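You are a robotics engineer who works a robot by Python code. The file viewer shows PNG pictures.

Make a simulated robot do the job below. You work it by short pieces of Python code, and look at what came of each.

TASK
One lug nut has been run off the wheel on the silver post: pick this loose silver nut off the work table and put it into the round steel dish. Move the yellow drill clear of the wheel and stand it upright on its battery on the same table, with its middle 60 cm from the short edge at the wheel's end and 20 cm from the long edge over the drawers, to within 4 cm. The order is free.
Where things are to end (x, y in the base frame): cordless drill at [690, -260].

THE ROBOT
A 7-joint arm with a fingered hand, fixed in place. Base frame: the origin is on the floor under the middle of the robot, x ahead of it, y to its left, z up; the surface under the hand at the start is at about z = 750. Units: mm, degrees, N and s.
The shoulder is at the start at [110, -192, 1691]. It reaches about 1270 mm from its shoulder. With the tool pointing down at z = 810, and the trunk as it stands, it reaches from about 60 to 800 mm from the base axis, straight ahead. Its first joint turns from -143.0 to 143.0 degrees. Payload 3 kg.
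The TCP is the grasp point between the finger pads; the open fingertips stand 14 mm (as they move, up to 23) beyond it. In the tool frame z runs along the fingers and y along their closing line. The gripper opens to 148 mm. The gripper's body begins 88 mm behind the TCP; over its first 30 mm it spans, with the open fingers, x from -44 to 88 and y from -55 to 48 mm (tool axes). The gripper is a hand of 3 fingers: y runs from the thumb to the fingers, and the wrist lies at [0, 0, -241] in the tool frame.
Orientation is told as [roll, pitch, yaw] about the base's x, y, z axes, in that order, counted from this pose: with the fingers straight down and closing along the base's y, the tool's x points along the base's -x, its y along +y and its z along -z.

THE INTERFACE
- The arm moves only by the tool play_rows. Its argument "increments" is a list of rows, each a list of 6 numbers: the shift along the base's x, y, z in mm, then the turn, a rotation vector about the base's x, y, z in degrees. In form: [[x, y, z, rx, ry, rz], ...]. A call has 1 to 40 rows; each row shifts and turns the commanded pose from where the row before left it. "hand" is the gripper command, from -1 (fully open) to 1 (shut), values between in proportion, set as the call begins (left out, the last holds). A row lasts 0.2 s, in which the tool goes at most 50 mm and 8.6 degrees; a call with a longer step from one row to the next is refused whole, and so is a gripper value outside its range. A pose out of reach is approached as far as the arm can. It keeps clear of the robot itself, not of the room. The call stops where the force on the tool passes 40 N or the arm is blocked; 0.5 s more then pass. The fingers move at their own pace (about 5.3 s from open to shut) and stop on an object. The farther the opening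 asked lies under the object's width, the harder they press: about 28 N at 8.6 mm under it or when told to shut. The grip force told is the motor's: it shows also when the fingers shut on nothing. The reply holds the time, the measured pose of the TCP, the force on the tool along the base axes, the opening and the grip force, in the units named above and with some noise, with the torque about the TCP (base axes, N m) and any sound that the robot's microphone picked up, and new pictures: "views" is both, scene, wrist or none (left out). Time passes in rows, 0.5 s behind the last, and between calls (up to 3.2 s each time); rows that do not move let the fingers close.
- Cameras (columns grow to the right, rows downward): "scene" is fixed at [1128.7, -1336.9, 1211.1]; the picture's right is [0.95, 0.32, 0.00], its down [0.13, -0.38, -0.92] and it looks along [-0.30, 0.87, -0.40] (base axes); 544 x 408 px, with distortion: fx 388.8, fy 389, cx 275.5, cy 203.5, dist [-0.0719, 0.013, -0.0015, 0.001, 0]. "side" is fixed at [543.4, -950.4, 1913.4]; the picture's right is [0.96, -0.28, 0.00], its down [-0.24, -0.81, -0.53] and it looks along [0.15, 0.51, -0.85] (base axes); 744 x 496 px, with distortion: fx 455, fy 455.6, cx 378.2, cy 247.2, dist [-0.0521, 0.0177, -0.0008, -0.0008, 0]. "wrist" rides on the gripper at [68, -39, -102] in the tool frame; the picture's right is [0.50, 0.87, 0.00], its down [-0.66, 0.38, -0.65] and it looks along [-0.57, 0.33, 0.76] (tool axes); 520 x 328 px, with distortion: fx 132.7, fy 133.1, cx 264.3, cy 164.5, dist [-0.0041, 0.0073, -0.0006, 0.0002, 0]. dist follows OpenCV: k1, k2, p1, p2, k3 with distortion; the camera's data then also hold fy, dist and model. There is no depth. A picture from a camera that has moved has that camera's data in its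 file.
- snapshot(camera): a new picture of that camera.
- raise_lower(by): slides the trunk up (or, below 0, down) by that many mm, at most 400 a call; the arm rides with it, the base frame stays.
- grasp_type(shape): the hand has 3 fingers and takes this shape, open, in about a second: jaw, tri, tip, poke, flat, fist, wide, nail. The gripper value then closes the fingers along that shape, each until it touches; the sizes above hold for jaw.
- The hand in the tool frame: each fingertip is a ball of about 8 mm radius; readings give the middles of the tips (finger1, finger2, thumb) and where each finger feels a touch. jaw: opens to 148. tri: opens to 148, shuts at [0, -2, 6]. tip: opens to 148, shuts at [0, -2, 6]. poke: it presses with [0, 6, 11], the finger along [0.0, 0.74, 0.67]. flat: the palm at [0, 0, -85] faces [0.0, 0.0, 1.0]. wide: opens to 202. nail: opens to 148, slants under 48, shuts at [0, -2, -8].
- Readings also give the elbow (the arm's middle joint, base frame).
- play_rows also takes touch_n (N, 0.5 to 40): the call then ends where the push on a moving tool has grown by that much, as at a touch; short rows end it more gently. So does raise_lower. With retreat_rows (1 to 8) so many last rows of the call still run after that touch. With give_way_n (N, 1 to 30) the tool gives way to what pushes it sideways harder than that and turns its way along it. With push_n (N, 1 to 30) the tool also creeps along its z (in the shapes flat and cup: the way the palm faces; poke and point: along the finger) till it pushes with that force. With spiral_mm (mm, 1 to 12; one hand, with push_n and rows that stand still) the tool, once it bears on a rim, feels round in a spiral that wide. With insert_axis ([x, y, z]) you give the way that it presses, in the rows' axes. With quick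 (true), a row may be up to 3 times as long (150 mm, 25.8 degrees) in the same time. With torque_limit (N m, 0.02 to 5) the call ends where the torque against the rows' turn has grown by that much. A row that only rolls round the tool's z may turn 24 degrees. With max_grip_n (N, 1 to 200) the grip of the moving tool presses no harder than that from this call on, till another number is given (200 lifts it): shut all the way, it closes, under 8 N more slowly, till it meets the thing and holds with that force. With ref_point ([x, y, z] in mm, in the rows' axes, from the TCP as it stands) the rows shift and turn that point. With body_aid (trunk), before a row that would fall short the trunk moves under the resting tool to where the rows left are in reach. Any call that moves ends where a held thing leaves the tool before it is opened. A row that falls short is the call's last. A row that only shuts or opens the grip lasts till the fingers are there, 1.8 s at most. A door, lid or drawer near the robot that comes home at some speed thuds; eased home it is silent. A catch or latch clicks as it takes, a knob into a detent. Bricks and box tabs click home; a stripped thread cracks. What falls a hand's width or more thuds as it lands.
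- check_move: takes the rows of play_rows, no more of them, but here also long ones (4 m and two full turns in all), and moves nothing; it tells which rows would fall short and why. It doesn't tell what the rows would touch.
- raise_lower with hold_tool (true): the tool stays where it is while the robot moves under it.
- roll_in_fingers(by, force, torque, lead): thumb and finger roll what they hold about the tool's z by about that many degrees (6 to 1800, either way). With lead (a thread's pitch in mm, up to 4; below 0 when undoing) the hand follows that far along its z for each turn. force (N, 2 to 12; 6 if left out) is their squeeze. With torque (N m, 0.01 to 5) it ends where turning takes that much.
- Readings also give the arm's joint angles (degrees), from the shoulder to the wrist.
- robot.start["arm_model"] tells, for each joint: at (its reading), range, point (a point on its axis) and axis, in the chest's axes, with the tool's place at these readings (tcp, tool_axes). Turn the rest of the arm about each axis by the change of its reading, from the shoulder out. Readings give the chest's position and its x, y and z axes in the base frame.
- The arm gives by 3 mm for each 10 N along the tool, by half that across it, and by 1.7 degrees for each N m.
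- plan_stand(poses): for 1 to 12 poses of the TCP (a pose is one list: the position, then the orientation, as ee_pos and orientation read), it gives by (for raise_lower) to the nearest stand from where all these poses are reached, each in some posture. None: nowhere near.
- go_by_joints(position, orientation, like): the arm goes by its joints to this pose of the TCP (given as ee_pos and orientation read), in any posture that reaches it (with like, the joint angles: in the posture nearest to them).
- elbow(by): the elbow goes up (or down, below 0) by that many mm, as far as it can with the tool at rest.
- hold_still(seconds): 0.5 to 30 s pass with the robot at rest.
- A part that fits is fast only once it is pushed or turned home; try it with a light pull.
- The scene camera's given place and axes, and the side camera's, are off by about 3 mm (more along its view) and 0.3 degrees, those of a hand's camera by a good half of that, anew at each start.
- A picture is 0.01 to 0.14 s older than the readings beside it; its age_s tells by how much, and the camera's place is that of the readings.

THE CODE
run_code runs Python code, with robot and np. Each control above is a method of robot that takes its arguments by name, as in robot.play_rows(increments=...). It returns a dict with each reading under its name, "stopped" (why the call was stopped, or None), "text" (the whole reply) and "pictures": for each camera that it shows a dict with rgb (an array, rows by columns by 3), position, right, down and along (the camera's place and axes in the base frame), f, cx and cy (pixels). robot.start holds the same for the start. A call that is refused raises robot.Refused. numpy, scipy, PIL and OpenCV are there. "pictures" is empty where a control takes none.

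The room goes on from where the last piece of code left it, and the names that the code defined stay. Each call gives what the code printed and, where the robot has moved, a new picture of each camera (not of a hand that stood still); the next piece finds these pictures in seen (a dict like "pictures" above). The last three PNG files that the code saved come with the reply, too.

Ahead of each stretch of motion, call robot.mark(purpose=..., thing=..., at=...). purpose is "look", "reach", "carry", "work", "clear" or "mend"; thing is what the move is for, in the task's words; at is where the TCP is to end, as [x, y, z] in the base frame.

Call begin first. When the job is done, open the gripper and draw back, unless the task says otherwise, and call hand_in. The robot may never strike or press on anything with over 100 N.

Request:
begin()

```text
The code runs in /workdir/runs/start0.
t: 0.0
ee_pos: [892.3, -160.9, 1071.3]
orientation: [0.0, -0.1, -0.1]
force: [0.5, -0.2, 0.7]
moment: [0.0, 0.02, 0.0]
width: 148.1
grasp_force: 0.2
shape: jaw
fingertips: [[71.5, 41.4, 5.7], [-70.9, 40.7, 6.1], [-0.1, -81.6, 5.2]]
joint angles: [29.9, 30.6, -22.3, -4.2, 1.3, -24.9, -75.7]
elbow: [659.6, -219.1, 1478.0]
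trunk travel left (down, up): [-808.0, 82.0]
chest position: [4.5, -2.8, 1605.5]
chest axes: [[1.0, -0.0002, -0.0024], [0.0002, 1.0, 0.0015], [0.0024, -0.0015, 1.0]]
at 0 s; pictures: scene, wrist, side
```

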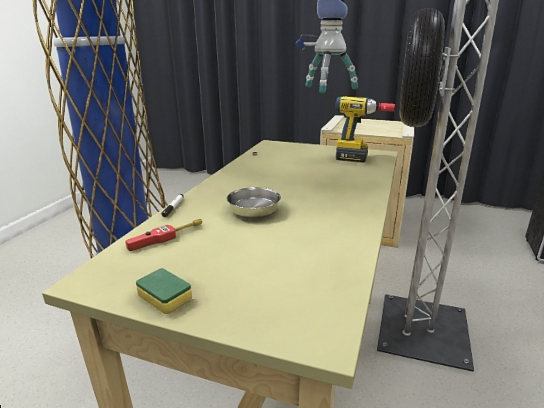

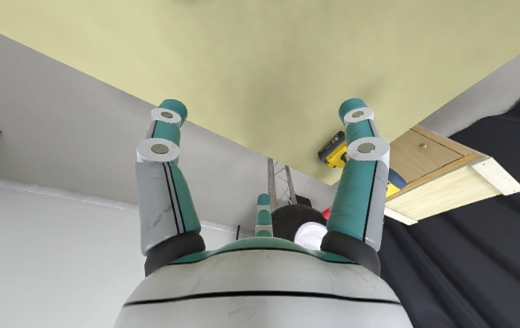

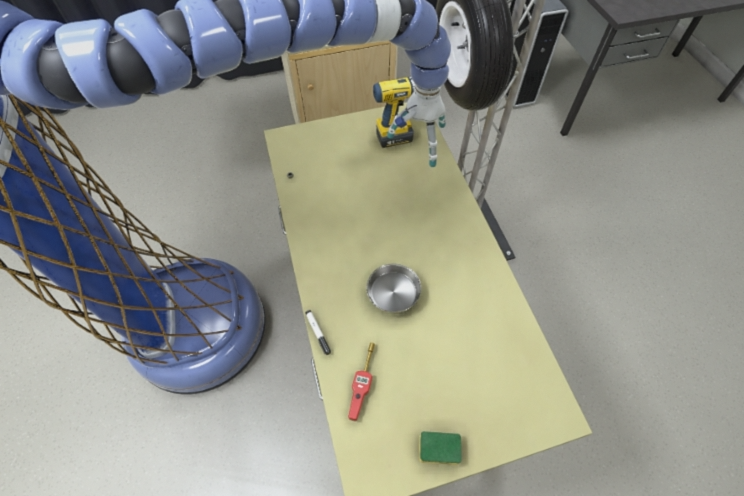

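```python
import cv2, json
from PIL import Image
s=robot.start
print({k:v for k,v in s.items() if k not in('pictures','text')})
for k,p in s['pictures'].items():
    print(k,{a:b for a,b in p.items() if a!='rgb'},p['rgb'].shape)
def crop(p,box,name,sc=6):
    x0,y0,x1,y1=box
    im=Image.fromarray(np.asarray(p['rgb'] if isinstance(p,dict) else p).astype(np.uint8)).crop(box).resize(((x1-x0)*sc,(y1-y0)*sc),Image.BICUBIC)
    im.save(name)
P=s['pictures']
crop(P['scene'],(290,60,450,180),'a.png')
crop(P['side'],(350,50,490,180),'b.png')
crop(P['wrist'],(260,100,440,270),'c.png',5)
```

```text
{'stopped': None, 't': 0.0, 'ee_pos': [892.3, -160.9, 1071.3], 'orientation': [0.0, -0.1, -0.1], 'force': [0.5, -0.2, 0.7], 'moment': [0.0, 0.02, 0.0], 'width': 148.1, 'grasp_force': 0.2, 'shape': 'jaw', 'fingertips': [[71.5, 41.4, 5.7], [-70.9, 40.7, 6.1], [-0.1, -81.6, 5.2]], 'joint angles': [29.9, 30.6, -22.3, -4.2, 1.3, -24.9, -75.7], 'elbow': [659.6, -219.1, 1478.0], 'trunk travel left (down, up)': [-808.0, 82.0], 'chest position': [4.5, -2.8, 1605.5], 'chest axes': [[1.0, -0.0002, -0.0024], [0.0002, 1.0, 0.0015], [0.0024, -0.0015, 1.0]], 'arm_model': {'at': [29.94, 30.62, -22.3, -4.16, 1.28, -24.87, -75.66], 'range': [[-141.0, 141.0], [-24.0, 37.0], [-36.0, 36.0], [-17.0, 37.0], [-164.0, 164.0], [-39.0, 39.0], [-172.0, 172.0]], 'point': [[106.0, -189.6, 85.6], [202.0, -244.9, -105.8], [349.7, -295.1, -100.5], [655.6, -215.9, -127.1], [730.0, -197.0, -147.9], [885.1, -157.9, -289.0], [885.3, -158.0, -349.0]], 'axis': [[0.0024, -0.0015, -1.0], [-1.4974, -2.5996, 0.0003], [0.0606, -0.0351, -1.9988], [1.0105, -3.869, 0.0986], [0.9353, 0.2376, -0.2623], [0.741, -2.907, 0.0091], [0.004, -0.0021, -1.0]], 'slides': [False, False, False, False, False, False, False], 'tcp': [886.1, -158.4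, -529.7], 'tool_axes': [[-1.0, 0.0007, -0.004], [0.0007, 1.0, -0.0021], [0.004, -0.0021, -1.0]]}}
scene {'position': array([ 1128.7, -1336.9,  1211.1]), 'right': array([0.946 , 0.3243, 0.    ]), 'down': array([ 0.1306, -0.3811, -0.9153]), 'along': array([-0.2968,  0.8658, -0.4029]), 'f': 388.8, 'cx': 275.5, 'cy': 203.5, 'fy': 389.0, 'dist': array([-0.0719,  0.013 , -0.0015,  0.001 ,  0.    ]), 'model': 'radial', 'age_s': 0.044} (408, 544, 3)
wrist {'position': array([ 824.7, -201.6, 1173.7]), 'right': array([-0.4996,  0.8663,  0.0009]), 'down': array([0.6553, 0.3773, 0.6545]), 'along': array([ 0.5666,  0.3275, -0.7561]), 'f': 132.7, 'cx': 264.3, 'cy': 164.5, 'fy': 133.1, 'dist': array([-0.0041,  0.0073, -0.0006,  0.0002,  0.    ]), 'model': 'radial', 'age_s': 0.053} (328, 520, 3)
side {'position': array([ 543.4, -950.4, 1913.4]), 'right': array([ 0.9604, -0.2787,  0.    ]), 'down': array([-0.2361, -0.8136, -0.5313]), 'along': array([ 0.1481,  0.5102, -0.8472]), 'f': 455.0, 'cx': 378.2, 'cy': 247.2, 'fy': 455.6, 'dist': array([-0.0521,  0.0177, -0.0008, -0.0008,  0.    ]), 'model': 'radial', 'age_s': 0.035} (496, 744, 3)
at 0 s; pictures: a.png, b.png, c.png
```

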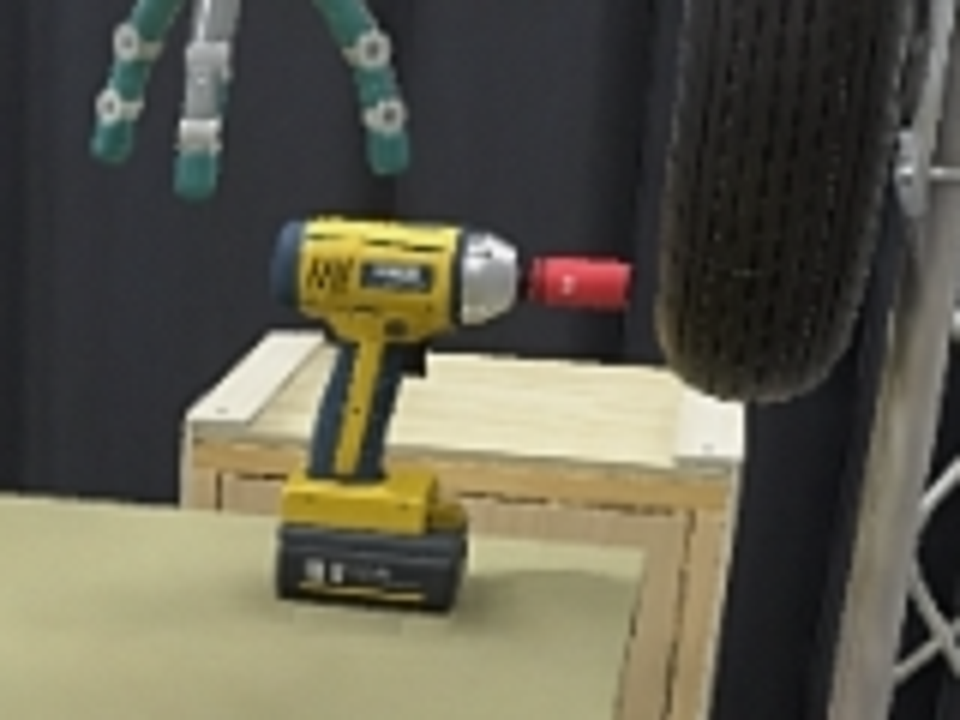

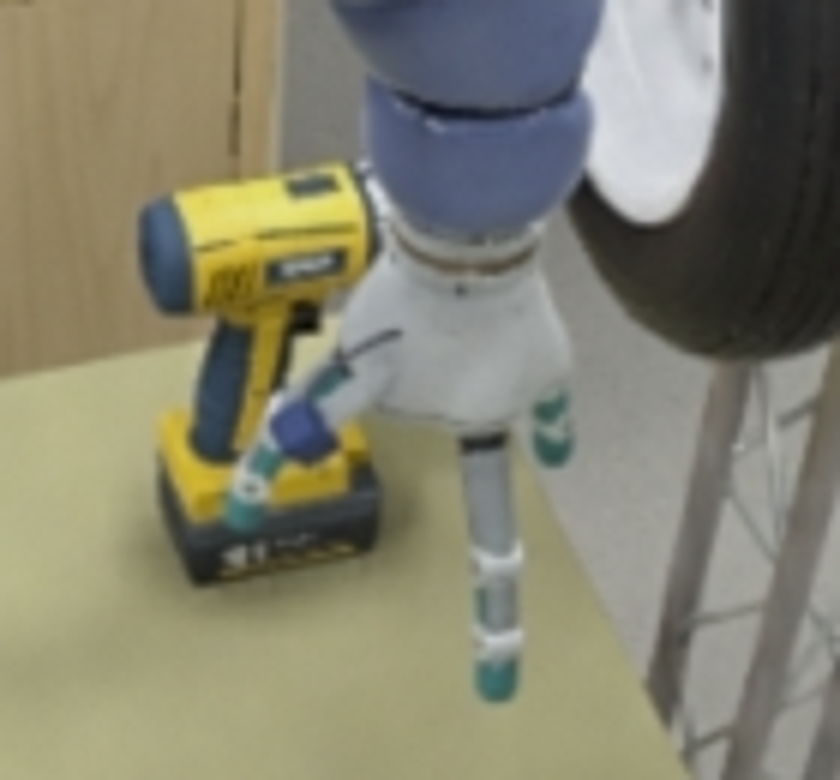

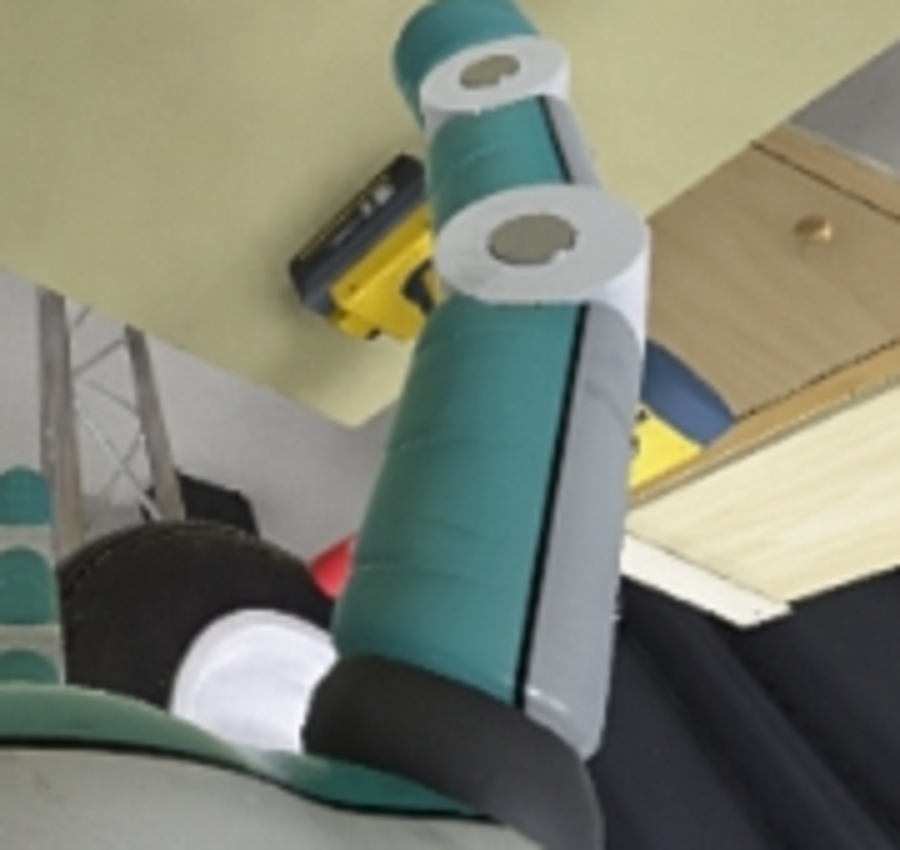

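```python
def ray(p,u,v):
    K=np.array([[p['f'],0,p['cx']],[0,p.get('fy',p['f']),p['cy']],[0,0,1.]])
    n=cv2.undistortPoints(np.array([[[u,v]]],float),K,np.array(p['dist'],float))[0,0]
    d=n[0]*np.array(p['right'])+n[1]*np.array(p['down'])+np.array(p['along'])
    return np.array(p['position'],float),d/np.linalg.norm(d)
def onz(p,u,v,z):
    o,d=ray(p,u,v); return o+d*(z-o[2])/d[2]
def tri(*obs):
    A=np.zeros((3,3));b=np.zeros(3);R=[]
    for p,u,v in obs:
        o,d=ray(p,u,v);M=np.eye(3)-np.outer(d,d);A+=M;b+=M@o;R.append((o,M))
    X=np.linalg.solve(A,b)
    return X.round(1),[round(float(np.linalg.norm(M@(X-o))),1) for o,M in R]
def proj(p,X):
    X=np.atleast_2d(np.array(X,float))
    K=np.array([[p['f'],0,p['cx']],[0,p.get('fy',p['f']),p['cy']],[0,0,1.]])
    R=np.array([p['right'],p['down'],p['along']])
    Xc=(X-np.array(p['position']))@R.T
    return cv2.projectPoints(Xc,np.zeros(3),np.zeros(3),K,np.array(p['dist'],float))[0][:,0]
def avg(cam,n=8):
    ims=[]
    for i in range(n):
        r=robot.snapshot(camera=cam); p=r['pictures'][cam]; ims.append(p['rgb'].astype(float))
    p=dict(p); p['rgb']=np.mean(ims,0); return p
S0=avg('scene');D0=avg('side')
crop(S0,(235,135,275,170),'a.png',20)
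crop(D0,(270,160,310,195),'b.png',20)
crop(S0,(325,85,405,170),'c.png',12)
print(robot.snapshot(camera='scene')['text'])
```

```text
taken
at 0 s; pictures: a.png, b.png, c.png
```

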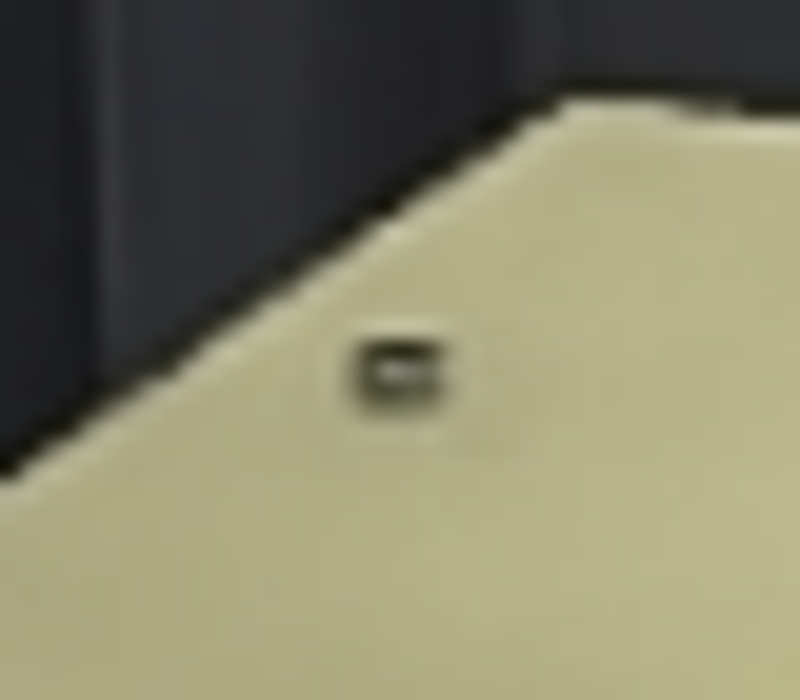

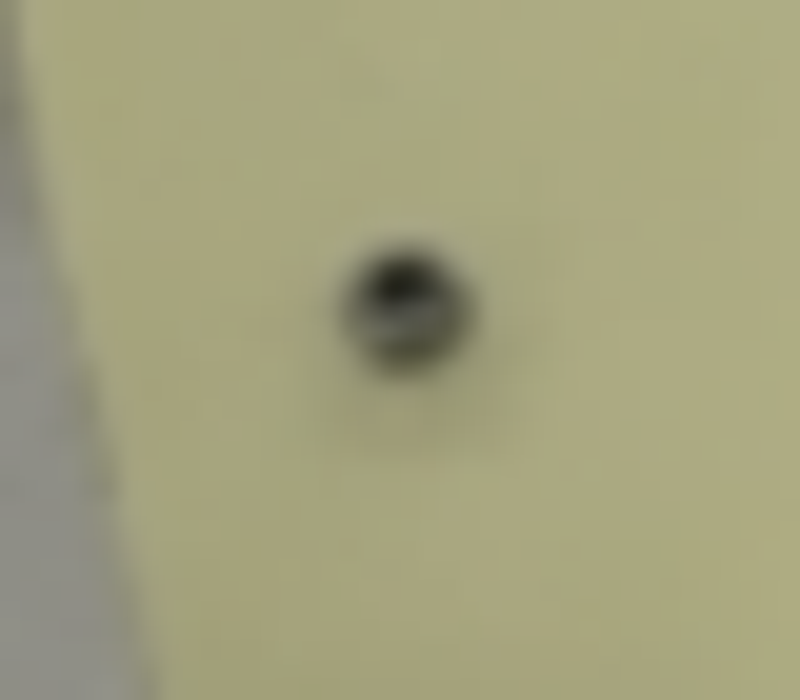

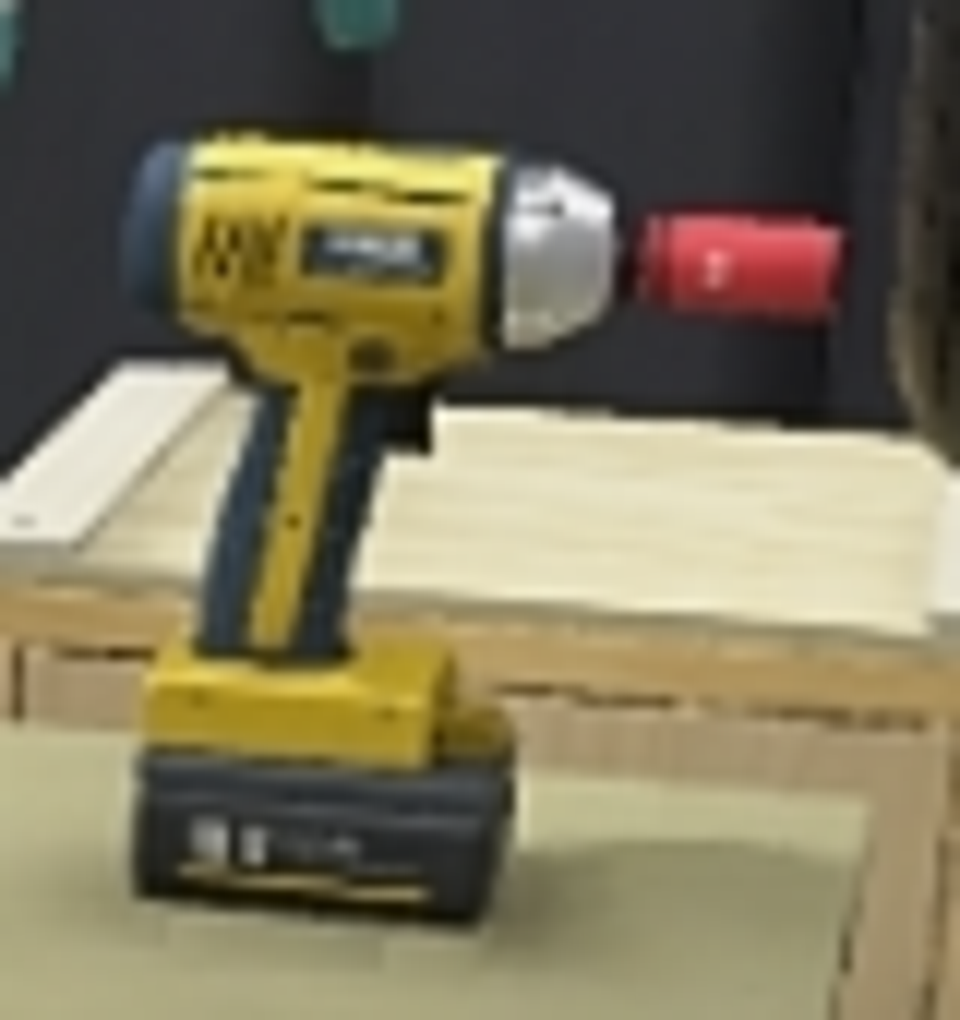

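```python
print('nut',tri((S0,254.5,153.25),(D0,289.75,175.1)))
print('corner far-left',tri((S0,262.8,139.5),(D0,264.3,130)))
print('corner near-right',tri((S0,353.5,376),(D0,591.5,432.5)))
for n,(u,v) in dict(a=(262.8,139.5),b=(397,151),c=(353.5,376),d=(43,293.5)).items(): print(n,onz(S0,u,v,750))
for n,(u,v) in dict(a=(264.3,130),c=(591.5,432.5),e=(344,495),f=(456,160)).items(): print(n,onz(D0,u,v,750))
print('dish',tri((S0,253.5,198),(D0,394,288)))
crop(D0,(360,70,430,155),'a.png',12)
crop(D0,(355,255,435,325),'b.png',12)
crop(S0,(215,175,295,230),'c.png',12)
```

```text
nut (array([541.7, 104.8, 753.5]), [0.9, 0.9])
corner far-left (array([489.4, 345.4, 749.5]), [0.9, 0.9])
corner near-right (array([1101.8, -906.8,  747.2]), [1.9, 1.9])
a [489.85694803 342.02498485 750.        ]
b [1100.78960016  350.37483103  750.        ]
c [1103.40482841 -907.8469622   750.        ]
d [ 498.82361531 -911.22597164  750.        ]
a [490.08232009 345.65227024 750.        ]
c [1098.62199199 -907.78235397  750.        ]
e [ 486.87319873 -866.95344459  750.        ]
f [1102.69446537   15.30777406  750.        ]
dish (array([ 745.8, -411.8,  787.6]), [0.9, 0.9])
at 0 s; pictures: a.png, b.png, c.png
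```

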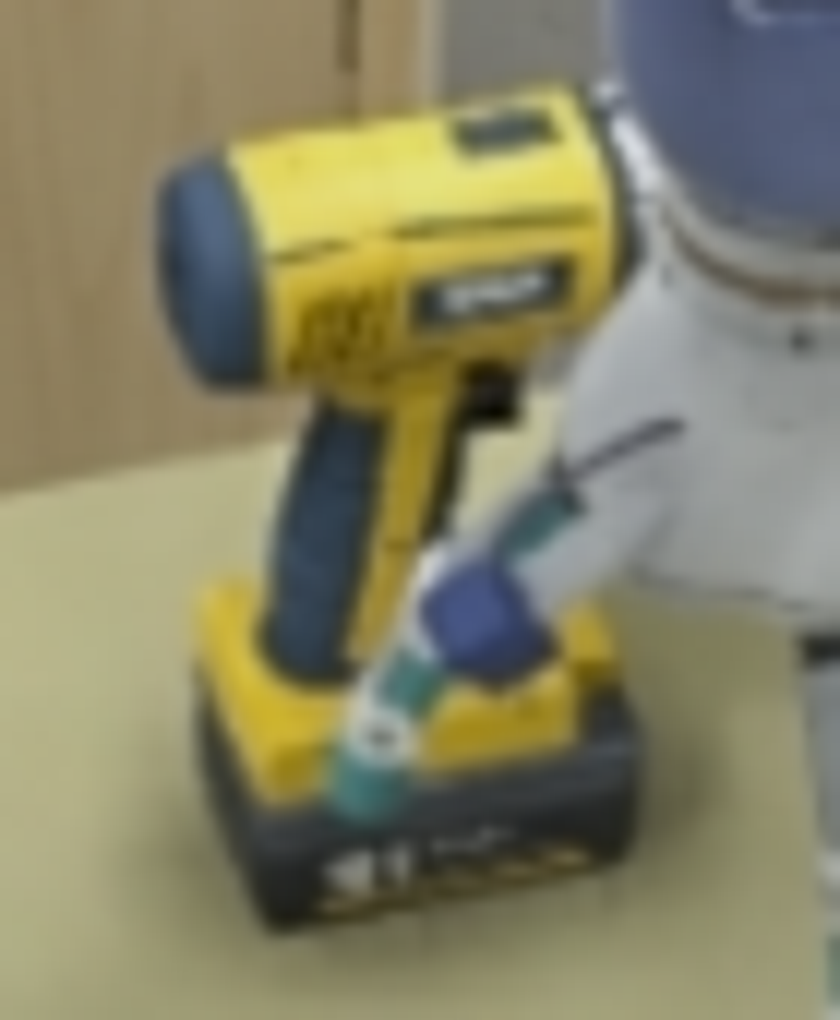

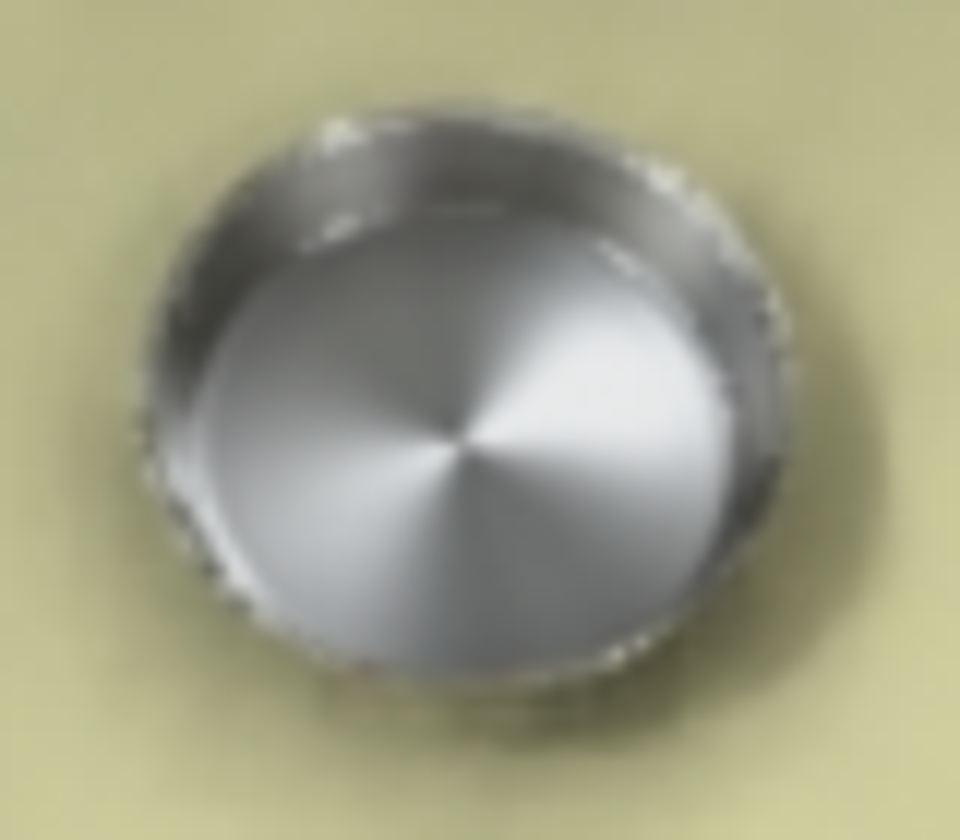

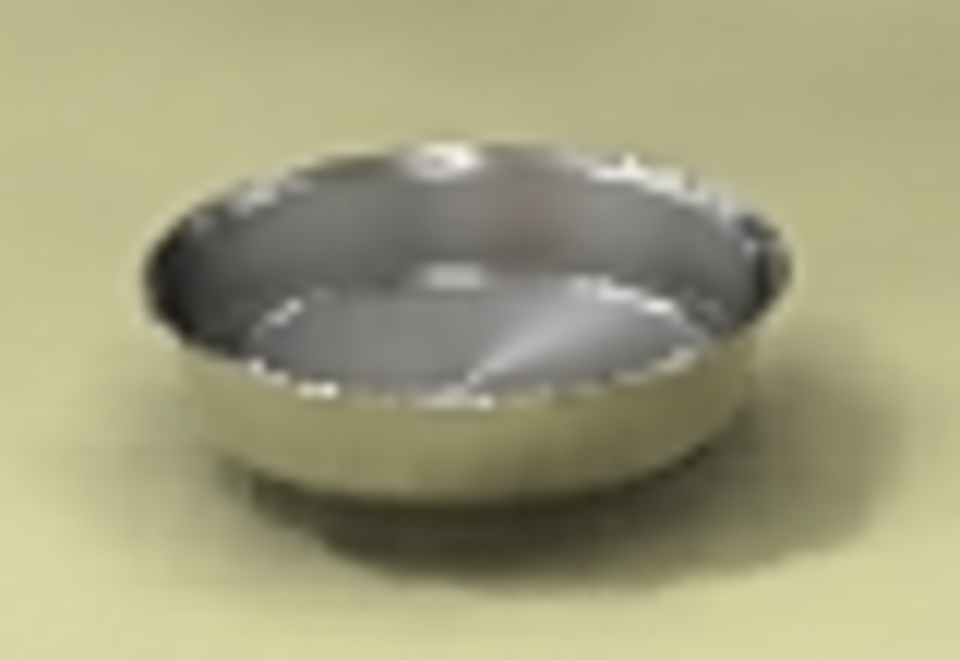

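```python
sc=lambda x,y:(S0,325+x/12-.5,85+y/12-.5)
sd=lambda x,y:(D0,360+x/12-.5,70+y/12-.5)
print('label',tri(sc(372,255),sd(492,295)))
print('label L',tri(sc(303,248),sd(412,308)))
print('label R',tri(sc(443,258),sd(572,280)))
print('vent',tri(sc(240,248),sd(342,330)))
print('top hatch',tri(sc(425,152),sd(502,130)))
print('batt near-left bottom',tri(sc(135,895),sd(272,935)))
print('batt near-right bottom',tri(sc(480,925),sd(630,860)))
print('yellow stripe L',tri(sc(180,868),sd(322,908)))
print('yellow stripe R',tri(sc(428,892),sd(592,855)))
print('screw handle',tri(sc(292,520),sd(400,545)))
print('trigger',tri(sc(410,425),sd(490,395)))
print('back',tri(sc(125,228),sd(165,265)))
print('top rear yellow',tri(sc(200,140),sd(235,165)))
print('batt far-left bottom', onz(*sd(200,775),750), 'far right',onz(*sc(510,850),750))
print('dish floor',tri((S0,215+465/12-.5,175+385/12-.5),(D0,355+463/12-.5,255+443/12-.5)))
def ony(p,u,v,y):
    o,d=ray(p,u,v); return (o+d*(y-o[1])/d[1]).round(1)
for n,q in dict(back=(122,230),top=(350,143),bottom=(350,390),nose=(615,260),sock0=(640,262),sock1=(840,275),socktop=(740,213),sockbot=(740,315),hb=(195,650),hf=(345,650),hbt=(255,400),hft=(385,460),trig=(433,450),ringtop=(505,150),ringbot=(495,355)).items(): print(n,ony(*sc(*q),175))
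from scipy.optimize import least_squares
rimS=[(143,275),(790,265),(465,143),(465,402),(250,190),(250,365),(700,190),(690,355)]
rimD=[(143,420),(795,370),(450,103),(480,690),(250,610),(680,180),(240,190),(700,600)]
def res(q):
    r=[]
    for x,y in rimS: r.append(np.linalg.norm(onz(S0,215+x/12-.5,175+y/12-.5,q[2])[:2]-q[:2])-q[3])
    for x,y in rimD: r.append(np.linalg.norm(onz(D0,355+x/12-.5,255+y/12-.5,q[2])[:2]-q[:2])-q[3])
    return r
o=least_squares(res,[745,-411,787,75]);print(o.x,o.fun.round(1))
```

```text
label (array([935.3, 147. , 963.6]), [0.3, 0.3])
label L (array([913.5, 147.2, 964.3]), [0.5, 0.5])
label R (array([957.2, 146.4, 964. ]), [0.4, 0.4])
vent (array([894. , 145.3, 963.3]), [0.7, 0.7])
top hatch (array([945.8, 175.4, 991.8]), [0.1, 0.1])
batt near-left bottom (array([874.7, 140.8, 751.8]), [0.1, 0.1])
batt near-right bottom (array([986.3, 141.5, 752.2]), [1.7, 1.7])
yellow stripe L (array([889.1, 136.8, 763.4]), [0.8, 0.8])
yellow stripe R (array([970.5, 134.2, 764.4]), [0.6, 0.6])
screw handle (array([915.1, 155.2, 876.9]), [0.4, 0.4])
trigger (array([947. , 175.7, 905.3]), [1.2, 1.2])
back (array([853.6, 179.9, 963.5]), [2.4, 2.4])
top rear yellow (array([874.4, 181.1, 991.3]), [0.6, 0.6])
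batt far-left bottom [873.10164775 211.37856614 750.        ] far right [985.96142879 241.26644333 750.        ]
dish floor (array([ 744.2, -409.1,  760.4]), [0.1, 0.1])
back [851.5 175.  962.2]
top [922.3 175.  993.4]
bottom [928.1 175.  916. ]
nose [1007.3  175.   962.2]
sock0 [1015.  175.  962.]
sock1 [1075.8  175.   961.9]
socktop [1043.8  175.   978.9]
sockbot [1047.   175.   947.7]
hb [883.8 175.  827.1]
hf [932.9 175.  831.3]
hbt [897.9 175.  910.7]
hft [941.  175.  894.4]
trig [956.  175.  898.7]
ringtop [970.6 175.  993.9]
ringbot [972.9 175.  930.2]
[ 744.89457455 -409.96817968  791.29920128   74.77286106] [-0.4  1.2  3.9  2.2 -2.8 -2.5 -2.5 -0.8  1.   0.3  0.4  1.2  1.  -0.8
 -0.7 -0.6]
at 0 s; pictures: none, as the robot has not moved
```

```python
poses=[[542,105,750,0,0,0],[542,105,850,0,0,0],[745,-410,765,0,0,0],[745,-410,860,0,0,0],[928,189,1050,0,0,0],[928,189,950,0,0,0],[680,-247,950,0,0,0],[680,-247,1100,0,0,0]]
print(robot.plan_stand(poses=poses)['text'])
pts=[np.array(s['ee_pos'])]+[np.array(p,float) for p in [[542,105,830],[542,105,748],[542,105,850],[745,-410,850],[745,-410,762],[745,-410,860],[900,50,1050],[928,189,1050],[928,189,950],[928,189,1000],[680,-247,1000],[680,-247,950],[680,-247,1100]]]
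rows=[list(b-a)+[0,0,0] for a,b in zip(pts,pts[1:])]
print(robot.check_move(increments=rows)['text'])
W0=avg('wrist')
for n,(u,v) in dict(l=(399,95),b=(417,127),t=(430,8),r=(445,40)).items(): print(n,ony(S0,u,v,176),ony(S0,u,v,0))
print(onz(S0,420,320,10))
```

```text
by: None
would fall short: row 8, 9, 10, 11, 13 (row 8: the arm can't take that pose from this posture; short by 143.0 mm and 0.0 degrees; the last pose is in reach with the trunk moved by 50.0 mm; with body_aid the robot looks for a place from which the rows are in reach)
fingertips at the last pose, as now bent (base frame): [[607.0, -206.0, 1095.0], [749.0, -206.0, 1095.0], [677.0, -329.0, 1095.0]]
l [1086.7  176.  1007.5] [1091.6    0.  1031.2]
b [1164.6  176.   895.6] [1160.4    0.   932.3]
t [1156.   176.  1298.4] [1152.8    0.  1288.2]
r [1217.6  176.  1198.9] [1207.3    0.  1200.3]
[1305.22997091  199.17048844   10.        ]
at 0 s; pictures: scene, wrist, side
```

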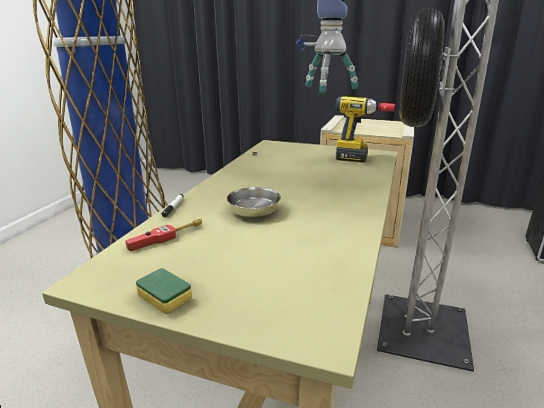

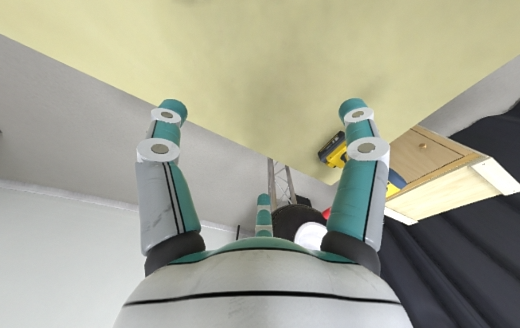

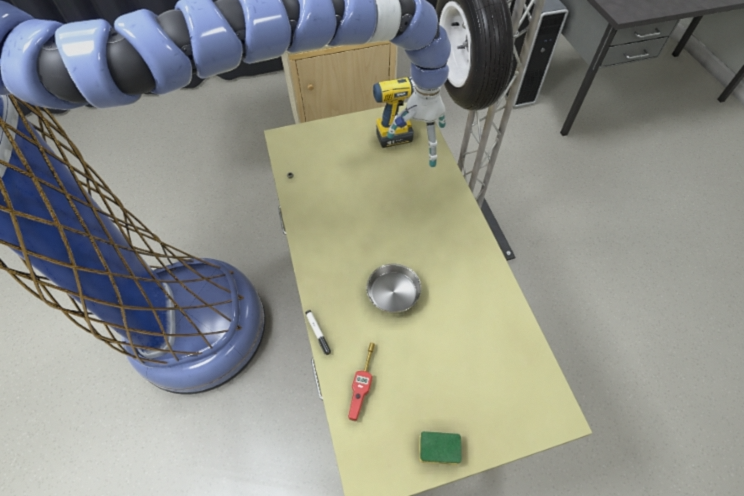

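```python
for p in poses: print(p,robot.plan_stand(poses=[p])['text'])
from scipy.spatial.transform import Rotation as Rot
am=s['arm_model']
AT=np.array(am['at']);RG=np.array(am['range']);PT=np.array(am['point']);AX=np.array(am['axis'])
CH=np.array(s['chest position']);CA=np.array(s['chest axes']).T
def fk(q,dz=0,pts=False):
    T=np.eye(4);out=[]
    for i in range(7):
        out.append(CA@(T@np.r_[PT[i],1])[:3]+CH+[0,0,dz])
        R=Rot.from_rotvec(AX[i]*np.radians(q[i]-AT[i])).as_matrix()
        M=np.eye(4);M[:3,:3]=R;M[:3,3]=PT[i]-R@PT[i];T=T@M
    p=CA@(T@np.r_[am['tcp'],1])[:3]+CH+[0,0,dz]
    R=CA@T[:3,:3]@np.array(am['tool_axes']).T
    return (p,R,np.array(out)) if pts else (p,R)
R0=np.diag([-1.,1,-1])
def Rof(o): return Rot.from_euler('xyz',o,degrees=True).as_matrix()@R0
def ik(p,o,dz=0,q0=None,n=1):
    Rt=Rof(o);best=None
    for k in range(n):
        qs=(AT if q0 is None else np.array(q0)) if k==0 else np.random.uniform(RG[:,0],RG[:,1])*0.7
        qs=np.clip(qs,RG[:,0]+.01,RG[:,1]-.01)
        def f(q):
            a,R=fk(q,dz);return np.r_[a-p,5*np.degrees(Rot.from_matrix(R@Rt.T).as_rotvec()),0.002*(q-qs)]
        r=least_squares(f,qs,bounds=(RG[:,0],RG[:,1]),max_nfev=60)
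        e=np.linalg.norm(r.fun[:6])
        if best is None or e<best[0]: best=(round(e,1),r.x.round(1))
        if e<.5:break
    return best
print(fk(AT))
for dz in (0,-100,-200,-300,-400,-500):
    print(dz,[ik(np.array(p[:3]),p[3:],dz,n=2)[0] for p in poses])
```

```text
[542, 105, 750, 0, 0, 0] by: -100.0
[542, 105, 850, 0, 0, 0] by: 0.0
[745, -410, 765, 0, 0, 0] by: -300.0
[745, -410, 860, 0, 0, 0] by: -200.0
[928, 189, 1050, 0, 0, 0] by: None
[928, 189, 950, 0, 0, 0] by: None
[680, -247, 950, 0, 0, 0] by: 0.0
[680, -247, 1100, 0, 0, 0] by: None
(array([ 889.29704, -160.58267, 1073.43576]), array([[-1.00000946e+00,  8.94960000e-04,  1.59958000e-03],
       [ 9.06000000e-04,  1.00000301e+00, -6.00800000e-04],
       [-1.59895000e-03, -6.01680000e-04, -1.00001275e+00]]))
0 [np.float64(0.0), np.float64(0.0), np.float64(0.0), np.float64(0.0), np.float64(47.3), np.float64(73.1), np.float64(0.0), np.float64(40.5)]
-100 [np.float64(0.0), np.float64(0.0), np.float64(0.0), np.float64(0.0), np.float64(31.5), np.float64(47.3), np.float64(3.4), np.float64(84.6)]
-200 [np.float64(0.0), np.float64(0.0), np.float64(0.0), np.float64(0.0), np.float64(25.8), np.float64(31.5), np.float64(87.2), np.float64(24.5)]
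-300 [np.float64(5.4), np.float64(99.9), np.float64(0.0), np.float64(0.0), np.float64(29.8), np.float64(25.8), np.float64(13.1), np.float64(0.0)]
-400 [np.float64(57.7), np.float64(59.4), np.float64(0.0), np.float64(0.0), np.float64(43.6), np.float64(29.8), np.float64(133.1), np.float64(136.9)]
-500 [np.float64(108.7), np.float64(81.6), np.float64(0.0), np.float64(51.7), np.float64(83.1), np.float64(43.6), np.float64(158.2), np.float64(161.3)]
at 0 s; pictures: scene, wrist, side
```

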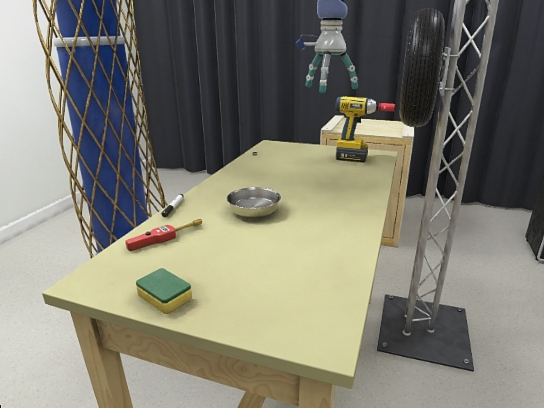

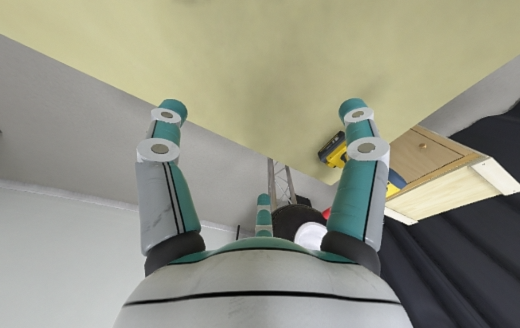

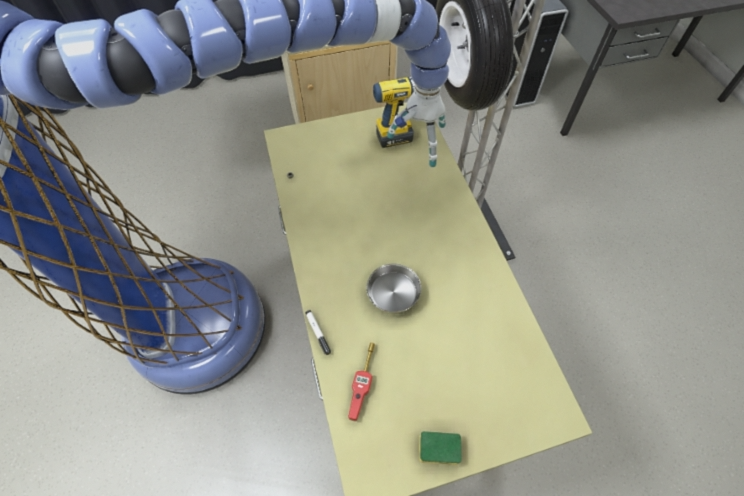

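```python
import time
t=time.time()
for o in ([0,-10,0],[0,-15,0],[0,-20,0],[15,-8,0],[20,-10,0],[30,0,0],[40,0,0],[0,-30,0]):
    print(o)
    for dz in (0,-100,-200):
        print('  ',dz,[ (float(e),q.round().astype(int).tolist()) for e,q in [ik(np.array(p),o,dz) for p in ([928,186,952],[680,-250,952])]], float(ik(np.array([680,-250,1050]),o,dz)[0]))
print(time.time()-t)
# finger geometry
ee=np.array(s['ee_pos'])
def onplane(p,u,v,X0,n):
    o,d=ray(p,u,v);return o+d*((X0-o)@n)/(d@n)
for uv in [(166,115),(158.5,149),(172,105)]:
    X=onplane(W0,*uv,ee+[-9,0,0],np.array([1.,0,0]));print((R0@(X-ee)).round(1))
crop(S0,(285,10,375,100),'a.png',10)
```

```text
[0, -10, 0]
   0 [(46.0, [-19, 24, -4, 4, -7, -24, -63]), (0.0, [44, 31, -34, -17, -8, -5, -60])] 25.7
   -100 [(18.6, [-19, 26, -4, 4, -6, -27, -64]), (26.5, [49, 37, -36, -17, 40, -9, -102])] 99.0
   -200 [(2.0, [-20, 29, -4, 4, -5, -30, -64]), (100.4, [38, 37, -26, -17, 28, -12, -101])] 157.4
[0, -15, 0]
   0 [(34.2, [-20, 23, -4, 4, -9, -23, -62]), (12.2, [48, 31, -36, -17, -13, -3, -53])] 39.4
   -100 [(5.7, [-20, 26, -4, 4, -8, -26, -62]), (40.3, [49, 36, -36, -17, 39, -8, -103])] 109.1
   -200 [(0.0, [-4, 29, -15, 2, -10, -28, -56]), (110.6, [42, 37, -30, -17, 34, -10, -104])] 173.3
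[0, -20, 0]
   0 [(23.2, [-21, 23, -4, 4, -13, -21, -59]), (26.5, [54, 31, -36, -17, 13, -1, -85])] 52.4
   -100 [(0.0, [-9, 26, -13, 3, -17, -25, -55]), (53.3, [50, 36, -36, -17, 38, -6, -103])] 117.2
   -200 [(0.0, [-1, 31, -18, -1, -11, -24, -50]), (118.8, [48, 37, -34, -17, 43, -8, -108])] 189.1
[15, -8, 0]
   0 [(36.2, [-15, 23, -3, 4, 10, -23, -73]), (0.0, [65, 29, -36, -13, 22, -10, -103])] 15.0
   -100 [(7.6, [-15, 26, -2, 4, 10, -26, -72]), (15.8, [60, 36, -36, -17, 64, -12, -134])] 81.4
   -200 [(0.0, [-1, 29, -13, 2, 9, -28, -64]), (82.7, [50, 37, -27, -17, 54, -16, -132])] 134.4
[20, -10, 0]
   0 [(28.8, [-14, 23, -2, 4, 15, -22, -78]), (0.0, [70, 28, -36, -12, 26, -10, -112])] 16.0
   -100 [(0.0, [-9, 26, -6, 4, 13, -25, -74]), (16.9, [63, 36, -36, -17, 70, -13, -144])] 76.7
   -200 [(0.0, [6, 29, -17, 1, 13, -25, -66]), (78.1, [57, 37, -30, -17, 64, -17, -142])] 132.1
[30, 0, 0]
   0 [(52.1, [-10, 23, -2, 3, 28, -24, -82]), (0.0, [74, 24, -34, -8, 17, -18, -107])] 0.0
   -100 [(22.1, [-11, 25, -1, 3, 28, -27, -79]), (0.0, [68, 34, -36, -14, 55, -18, -126])] 43.4
   -200 [(2.6, [-11, 28, -1, 3, 29, -30, -75]), (44.6, [68, 37, -36, -12, 60, -23, -124])] 89.9
[40, 0, 0]
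   0 [(54.5, [-8, 22, -1, 3, 39, -23, -90]), (0.0, [76, 22, -31, -7, 21, -21, -115])] 0.0
   -100 [(22.1, [-8, 25, -1, 3, 39, -26, -86]), (0.0, [76, 30, -36, -11, 48, -20, -123])] 20.6
   -200 [(0.0, [-8, 27, -1, 3, 39, -29, -81]), (21.8, [71, 37, -36, -14, 69, -24, -134])] 71.9
[0, -30, 0]
   0 [(4.5, [-22, 22, -4, 4, -21, -19, -53]), (8.2, [66, 26, -36, -17, 46, 6, -136])] 74.7
   -100 [(0.0, [-2, 27, -19, -2, -29, -18, -38]), (75.8, [52, 34, -36, -17, 34, -1, -102])] 130.1
   -200 [(0.0, [8, 30, -27, -2, -22, -22, -38]), (131.5, [48, 37, -36, -17, 39, -4, -100])] 219.3
2.8805229663848877
[  9.  -79.1 -17.9]
[  9.  -67.5 -47.5]
[  9.  -82.5  -3.5]
at 0 s; pictures: a.png
```

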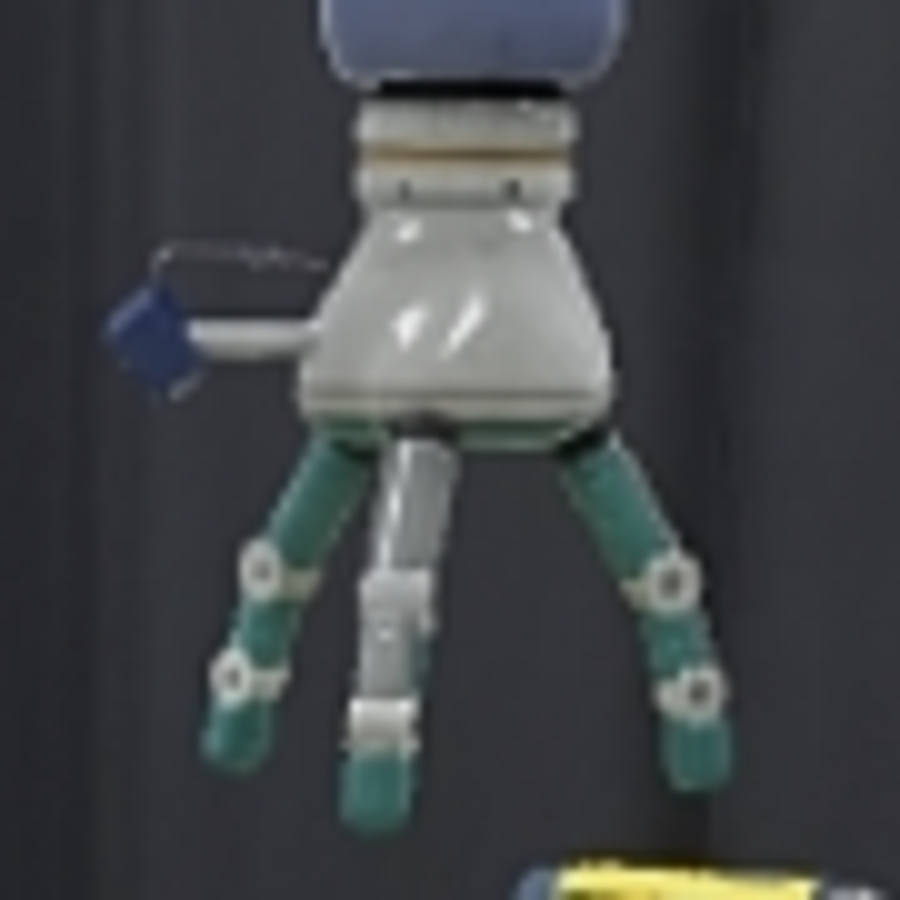

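```python
def rows_between(ps):
    out=[]
    for a,b in zip(ps,ps[1:]):
        dR=(Rot.from_euler('xyz',b[3:],degrees=True)*Rot.from_euler('xyz',a[3:],degrees=True).inv()).as_rotvec(degrees=True)
        out.append([float(x) for x in np.r_[np.array(b[:3])-a[:3],dR]])
    return out
st=s['ee_pos']+s['orientation']
for dz,o in ((140,[15,-12,0]),(140,[20,-10,0]),(120,[20,-12,0]),(140,[10,-16,0])):
    ps=[[542,105,830,0,0,0],[542,105,748,0,0,0],[542,105,850,0,0,0],[650,-150,850,0,0,0],[745,-410,850,0,0,0],[745,-410,762,0,0,0],[745,-410,860,0,0,0],[850,-50,1040]+o,[915,170,1045]+o,[928,189,950]+o,[935,192,945]+o]
    ps=[[p[0],p[1],p[2]+dz]+p[3:] for p in ps]
    ps+=[[800,-30,1040]+o,[680,-247,985]+o,[680,-247,945]+o]
    print(dz,o,robot.check_move(increments=rows_between([st]+ps))['text'].split('\n')[0])
    q=AT
    for p in ps:
        e,q=ik(np.array(p[:3]),p[3:],0,q)
        if dz==140 and o[0]==15: print('   ',p,e,q)
```

```text
140 [15, -12, 0] every row is in reach
    [542, 105, 970, 0, 0, 0] 0.0 [  7.6  32.3 -35.2 -17.   15.6  -8.4 -41.5]
    [542, 105, 888, 0, 0, 0] 0.0 [  3.4  26.9 -30.2 -16.  -21.2  -7.6 -13.7]
    [542, 105, 990, 0, 0, 0] 5.5 [  8.4  33.6 -36.  -17.   23.4  -9.3 -47.7]
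    [650, -150, 990, 0, 0, 0] 0.0 [ 36.6  33.6 -34.3 -17.   21.8  -9.2 -77.8]
    [745, -410, 990, 0, 0, 0] 0.0 [ 49.8  31.2 -23.1 -11.8   3.7 -15.1 -96.4]
    [745, -410, 902, 0, 0, 0] 0.0 [ 44.6  27.1 -17.6  -9.7  -7.2 -14.8 -94.5]
    [745, -410, 1000, 0, 0, 0] 0.0 [ 54.4  31.5 -26.4 -11.1   4.6 -16.2 -94.7]
    [850, -50, 1180, 15, -12, 0] 12.0 [ 45.5  37.  -36.   -5.3  32.7 -20.6 -75.8]
    [915, 170, 1185, 15, -12, 0] 0.0 [  9.3  32.6 -20.5  -2.2  12.4 -23.2 -61.9]
    [928, 189, 1090, 15, -12, 0] 0.0 [ -2.3  27.9 -12.5   1.1   5.7 -23.9 -65.9]
    [935, 192, 1085, 15, -12, 0] 0.0 [ -6.9  26.8  -9.1   3.2   5.9 -25.6 -67.7]
    [800, -30, 1040, 15, -12, 0] 0.0 [ 31.6  33.2 -29.  -12.4  31.8 -10.6 -89.6]
    [680, -247, 985, 15, -12, 0] 0.0 [  64.2   31.5  -36.   -16.1   54.3   -7.2 -133.6]
    [680, -247, 945, 15, -12, 0] 0.0 [  58.8   28.6  -29.8  -16.3   46.9   -5.3 -135.8]
140 [20, -10, 0] would fall short: row 11 (row 11: the arm can't take that pose from this posture; short by 3.0 mm and 0.0 degrees; another posture of the arm reaches the last pose; with body_aid the robot looks for a place from which the rows are in reach)
120 [20, -12, 0] every row is in reach
140 [10, -16, 0] every row is in reach
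at 0 s; pictures: scene, wrist, side
```

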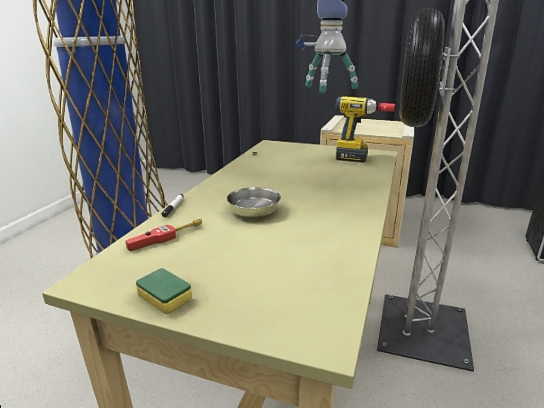

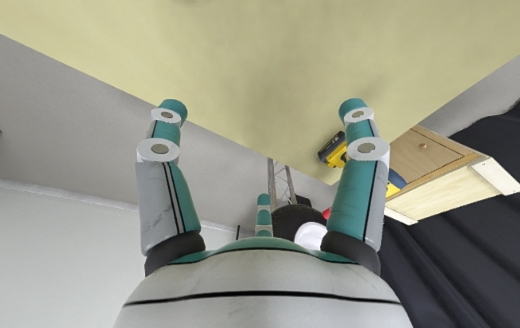

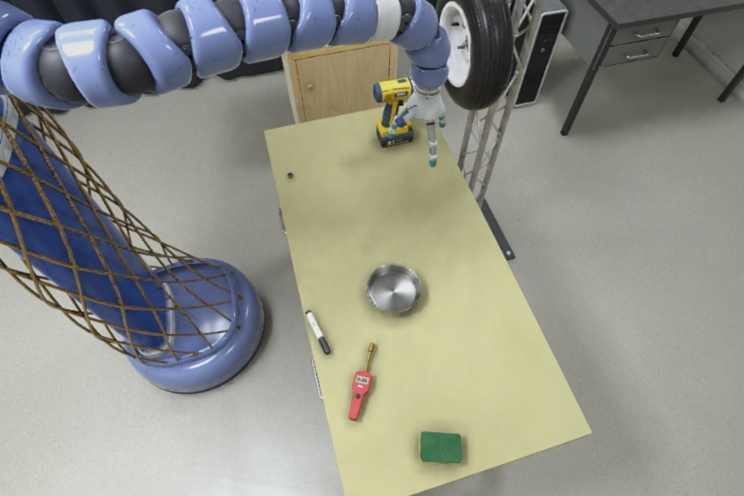

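```python
from scipy.interpolate import PchipInterpolator
def path(ps,step=35,rstep=5,ease=True,n=None):
    ps=np.array(ps,float)
    d=np.r_[0,np.cumsum(np.maximum(np.linalg.norm(np.diff(ps[:,:3],axis=0),axis=1),np.linalg.norm(np.diff(ps[:,3:],axis=0),axis=1)*step/rstep))]
    f=PchipInterpolator(d,ps,axis=0)
    if n is None: n=int(np.ceil(d[-1]/step))+(3 if ease else 0)
    w=np.ones(n)
    if ease:
        for i,k in enumerate((.25,.5,.8)):
            if i<n: w[i]=min(w[i],k);w[-1-i]=min(w[-1-i],k)
    u=np.r_[0,np.cumsum(w)]/w.sum()*d[-1]
    return rows_between([list(x) for x in f(u)])
def cur(r): return list(r['ee_pos'])+list(r['orientation'])
q=AT
for p in [[542,105,815,0,0,0],[542,105,745,0,0,0],[650,-150,840,0,0,0],[745,-410,840,0,0,0],[745,-410,762,0,0,0],[745,-410,740,0,0,0],[745,-410,720,0,0,0]]:
    e,q=ik(np.array(p[:3]),p[3:],0,q);print(p,e,q)
rows=path([st,[620,50,880,0,0,0],[542,105,805,0,0,0]],step=33)
print(len(rows),robot.check_move(increments=rows+rows_between([[542,105,805,0,0,0],[542,105,745,0,0,0],[542,105,830,0,0,0],[650,-150,840,0,0,0],[740,-408,840,0,0,0],[740,-408,755,0,0,0]]))['text'])
```

```text
[542, 105, 815, 0, 0, 0] 0.0 [ 16.4  20.2 -32.2 -11.8 -45.5 -12.8  -6.7]
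[542, 105, 745, 0, 0, 0] 0.0 [ 10.4  17.4 -25.6  -9.2 -50.1 -12.8 -12.9]
[650, -150, 840, 0, 0, 0] 0.0 [ 36.8  23.6 -29.  -13.1 -32.5 -10.4 -41.6]
[745, -410, 840, 0, 0, 0] 0.0 [ 46.1  23.5 -17.2  -6.2 -14.4 -16.6 -94. ]
[745, -410, 762, 0, 0, 0] 0.0 [  38.1   18.6  -10.4    0.6  -13.3  -20.2 -103.9]
[745, -410, 740, 0, 0, 0] 4.5 [  26.4   17.    -3.     3.7   -4.2  -21.9 -110. ]
[745, -410, 720, 0, 0, 0] 16.3 [  26.5   16.6   -3.     3.7   -4.2  -21.1 -110.1]
19 every row is in reach
fingertips at the last pose, as now bent (base frame): [[666.0, -367.0, 750.0], [808.0, -367.0, 750.0], [737.0, -490.0, 750.0]]
at 0 s; pictures: scene, wrist, side
```

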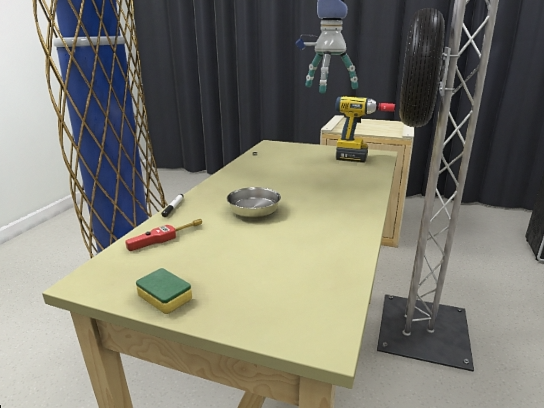

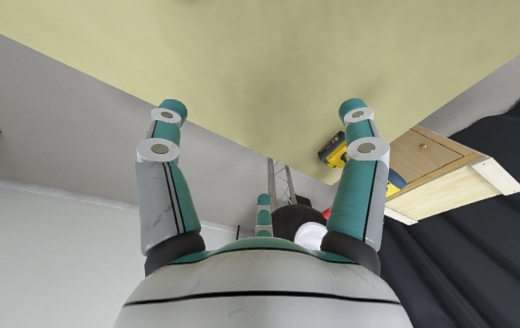

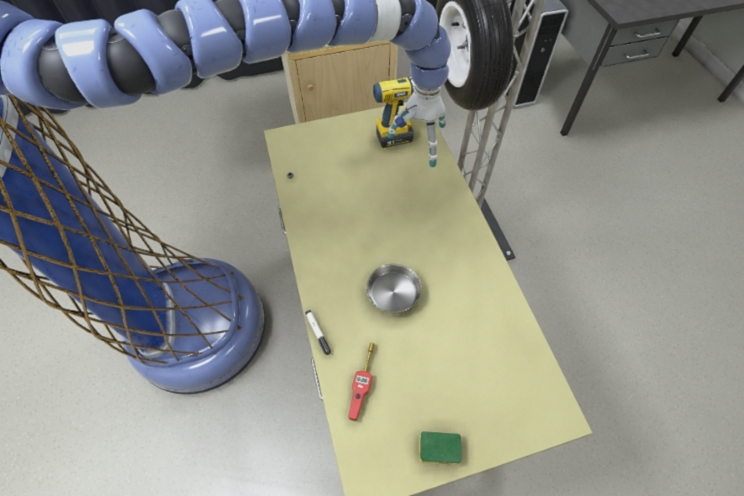

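```python
robot.mark(purpose='reach',thing='loose silver nut',at=[542,105,750])
r=robot.grasp_type(shape='nail')
rows=path([cur(r),[620,50,880,0,0,0],[542,105,800,0,0,0]],step=30)
r=robot.play_rows(increments=rows,hand=0.56)
print(r['text'])
```

```text
t: 8.1
ee_pos: [540.0, 104.0, 799.1]
orientation: [-0.1, -0.1, 0.0]
force: [-0.3, -0.1, 1.4]
moment: [0.01, 0.0, 0.0]
width: 32.4
grasp_force: 0.1
shape: nail
fingertips: [[20.2, 12.3, -7.9], [-20.1, 12.2, -8.1], [-0.4, -23.6, -8.1]]
joint angles: [3.3, 1.6, -28.6, 18.3, -57.3, -28.5, -79.2]
elbow: [289.9, 57.6, 1166.6]
joints allow a turn about the tool's z of: [250.0, -130.0]
trunk travel left (down, up): [-808.0, 82.0]
chest position: [0.4, -0.1, 1605.5]
chest axes: [[1.0, 0.0, -0.0009], [0.0, 1.0, 0.0004], [0.0009, -0.0004, 1.0]]
at 8 s; pictures: scene, wrist, side
```

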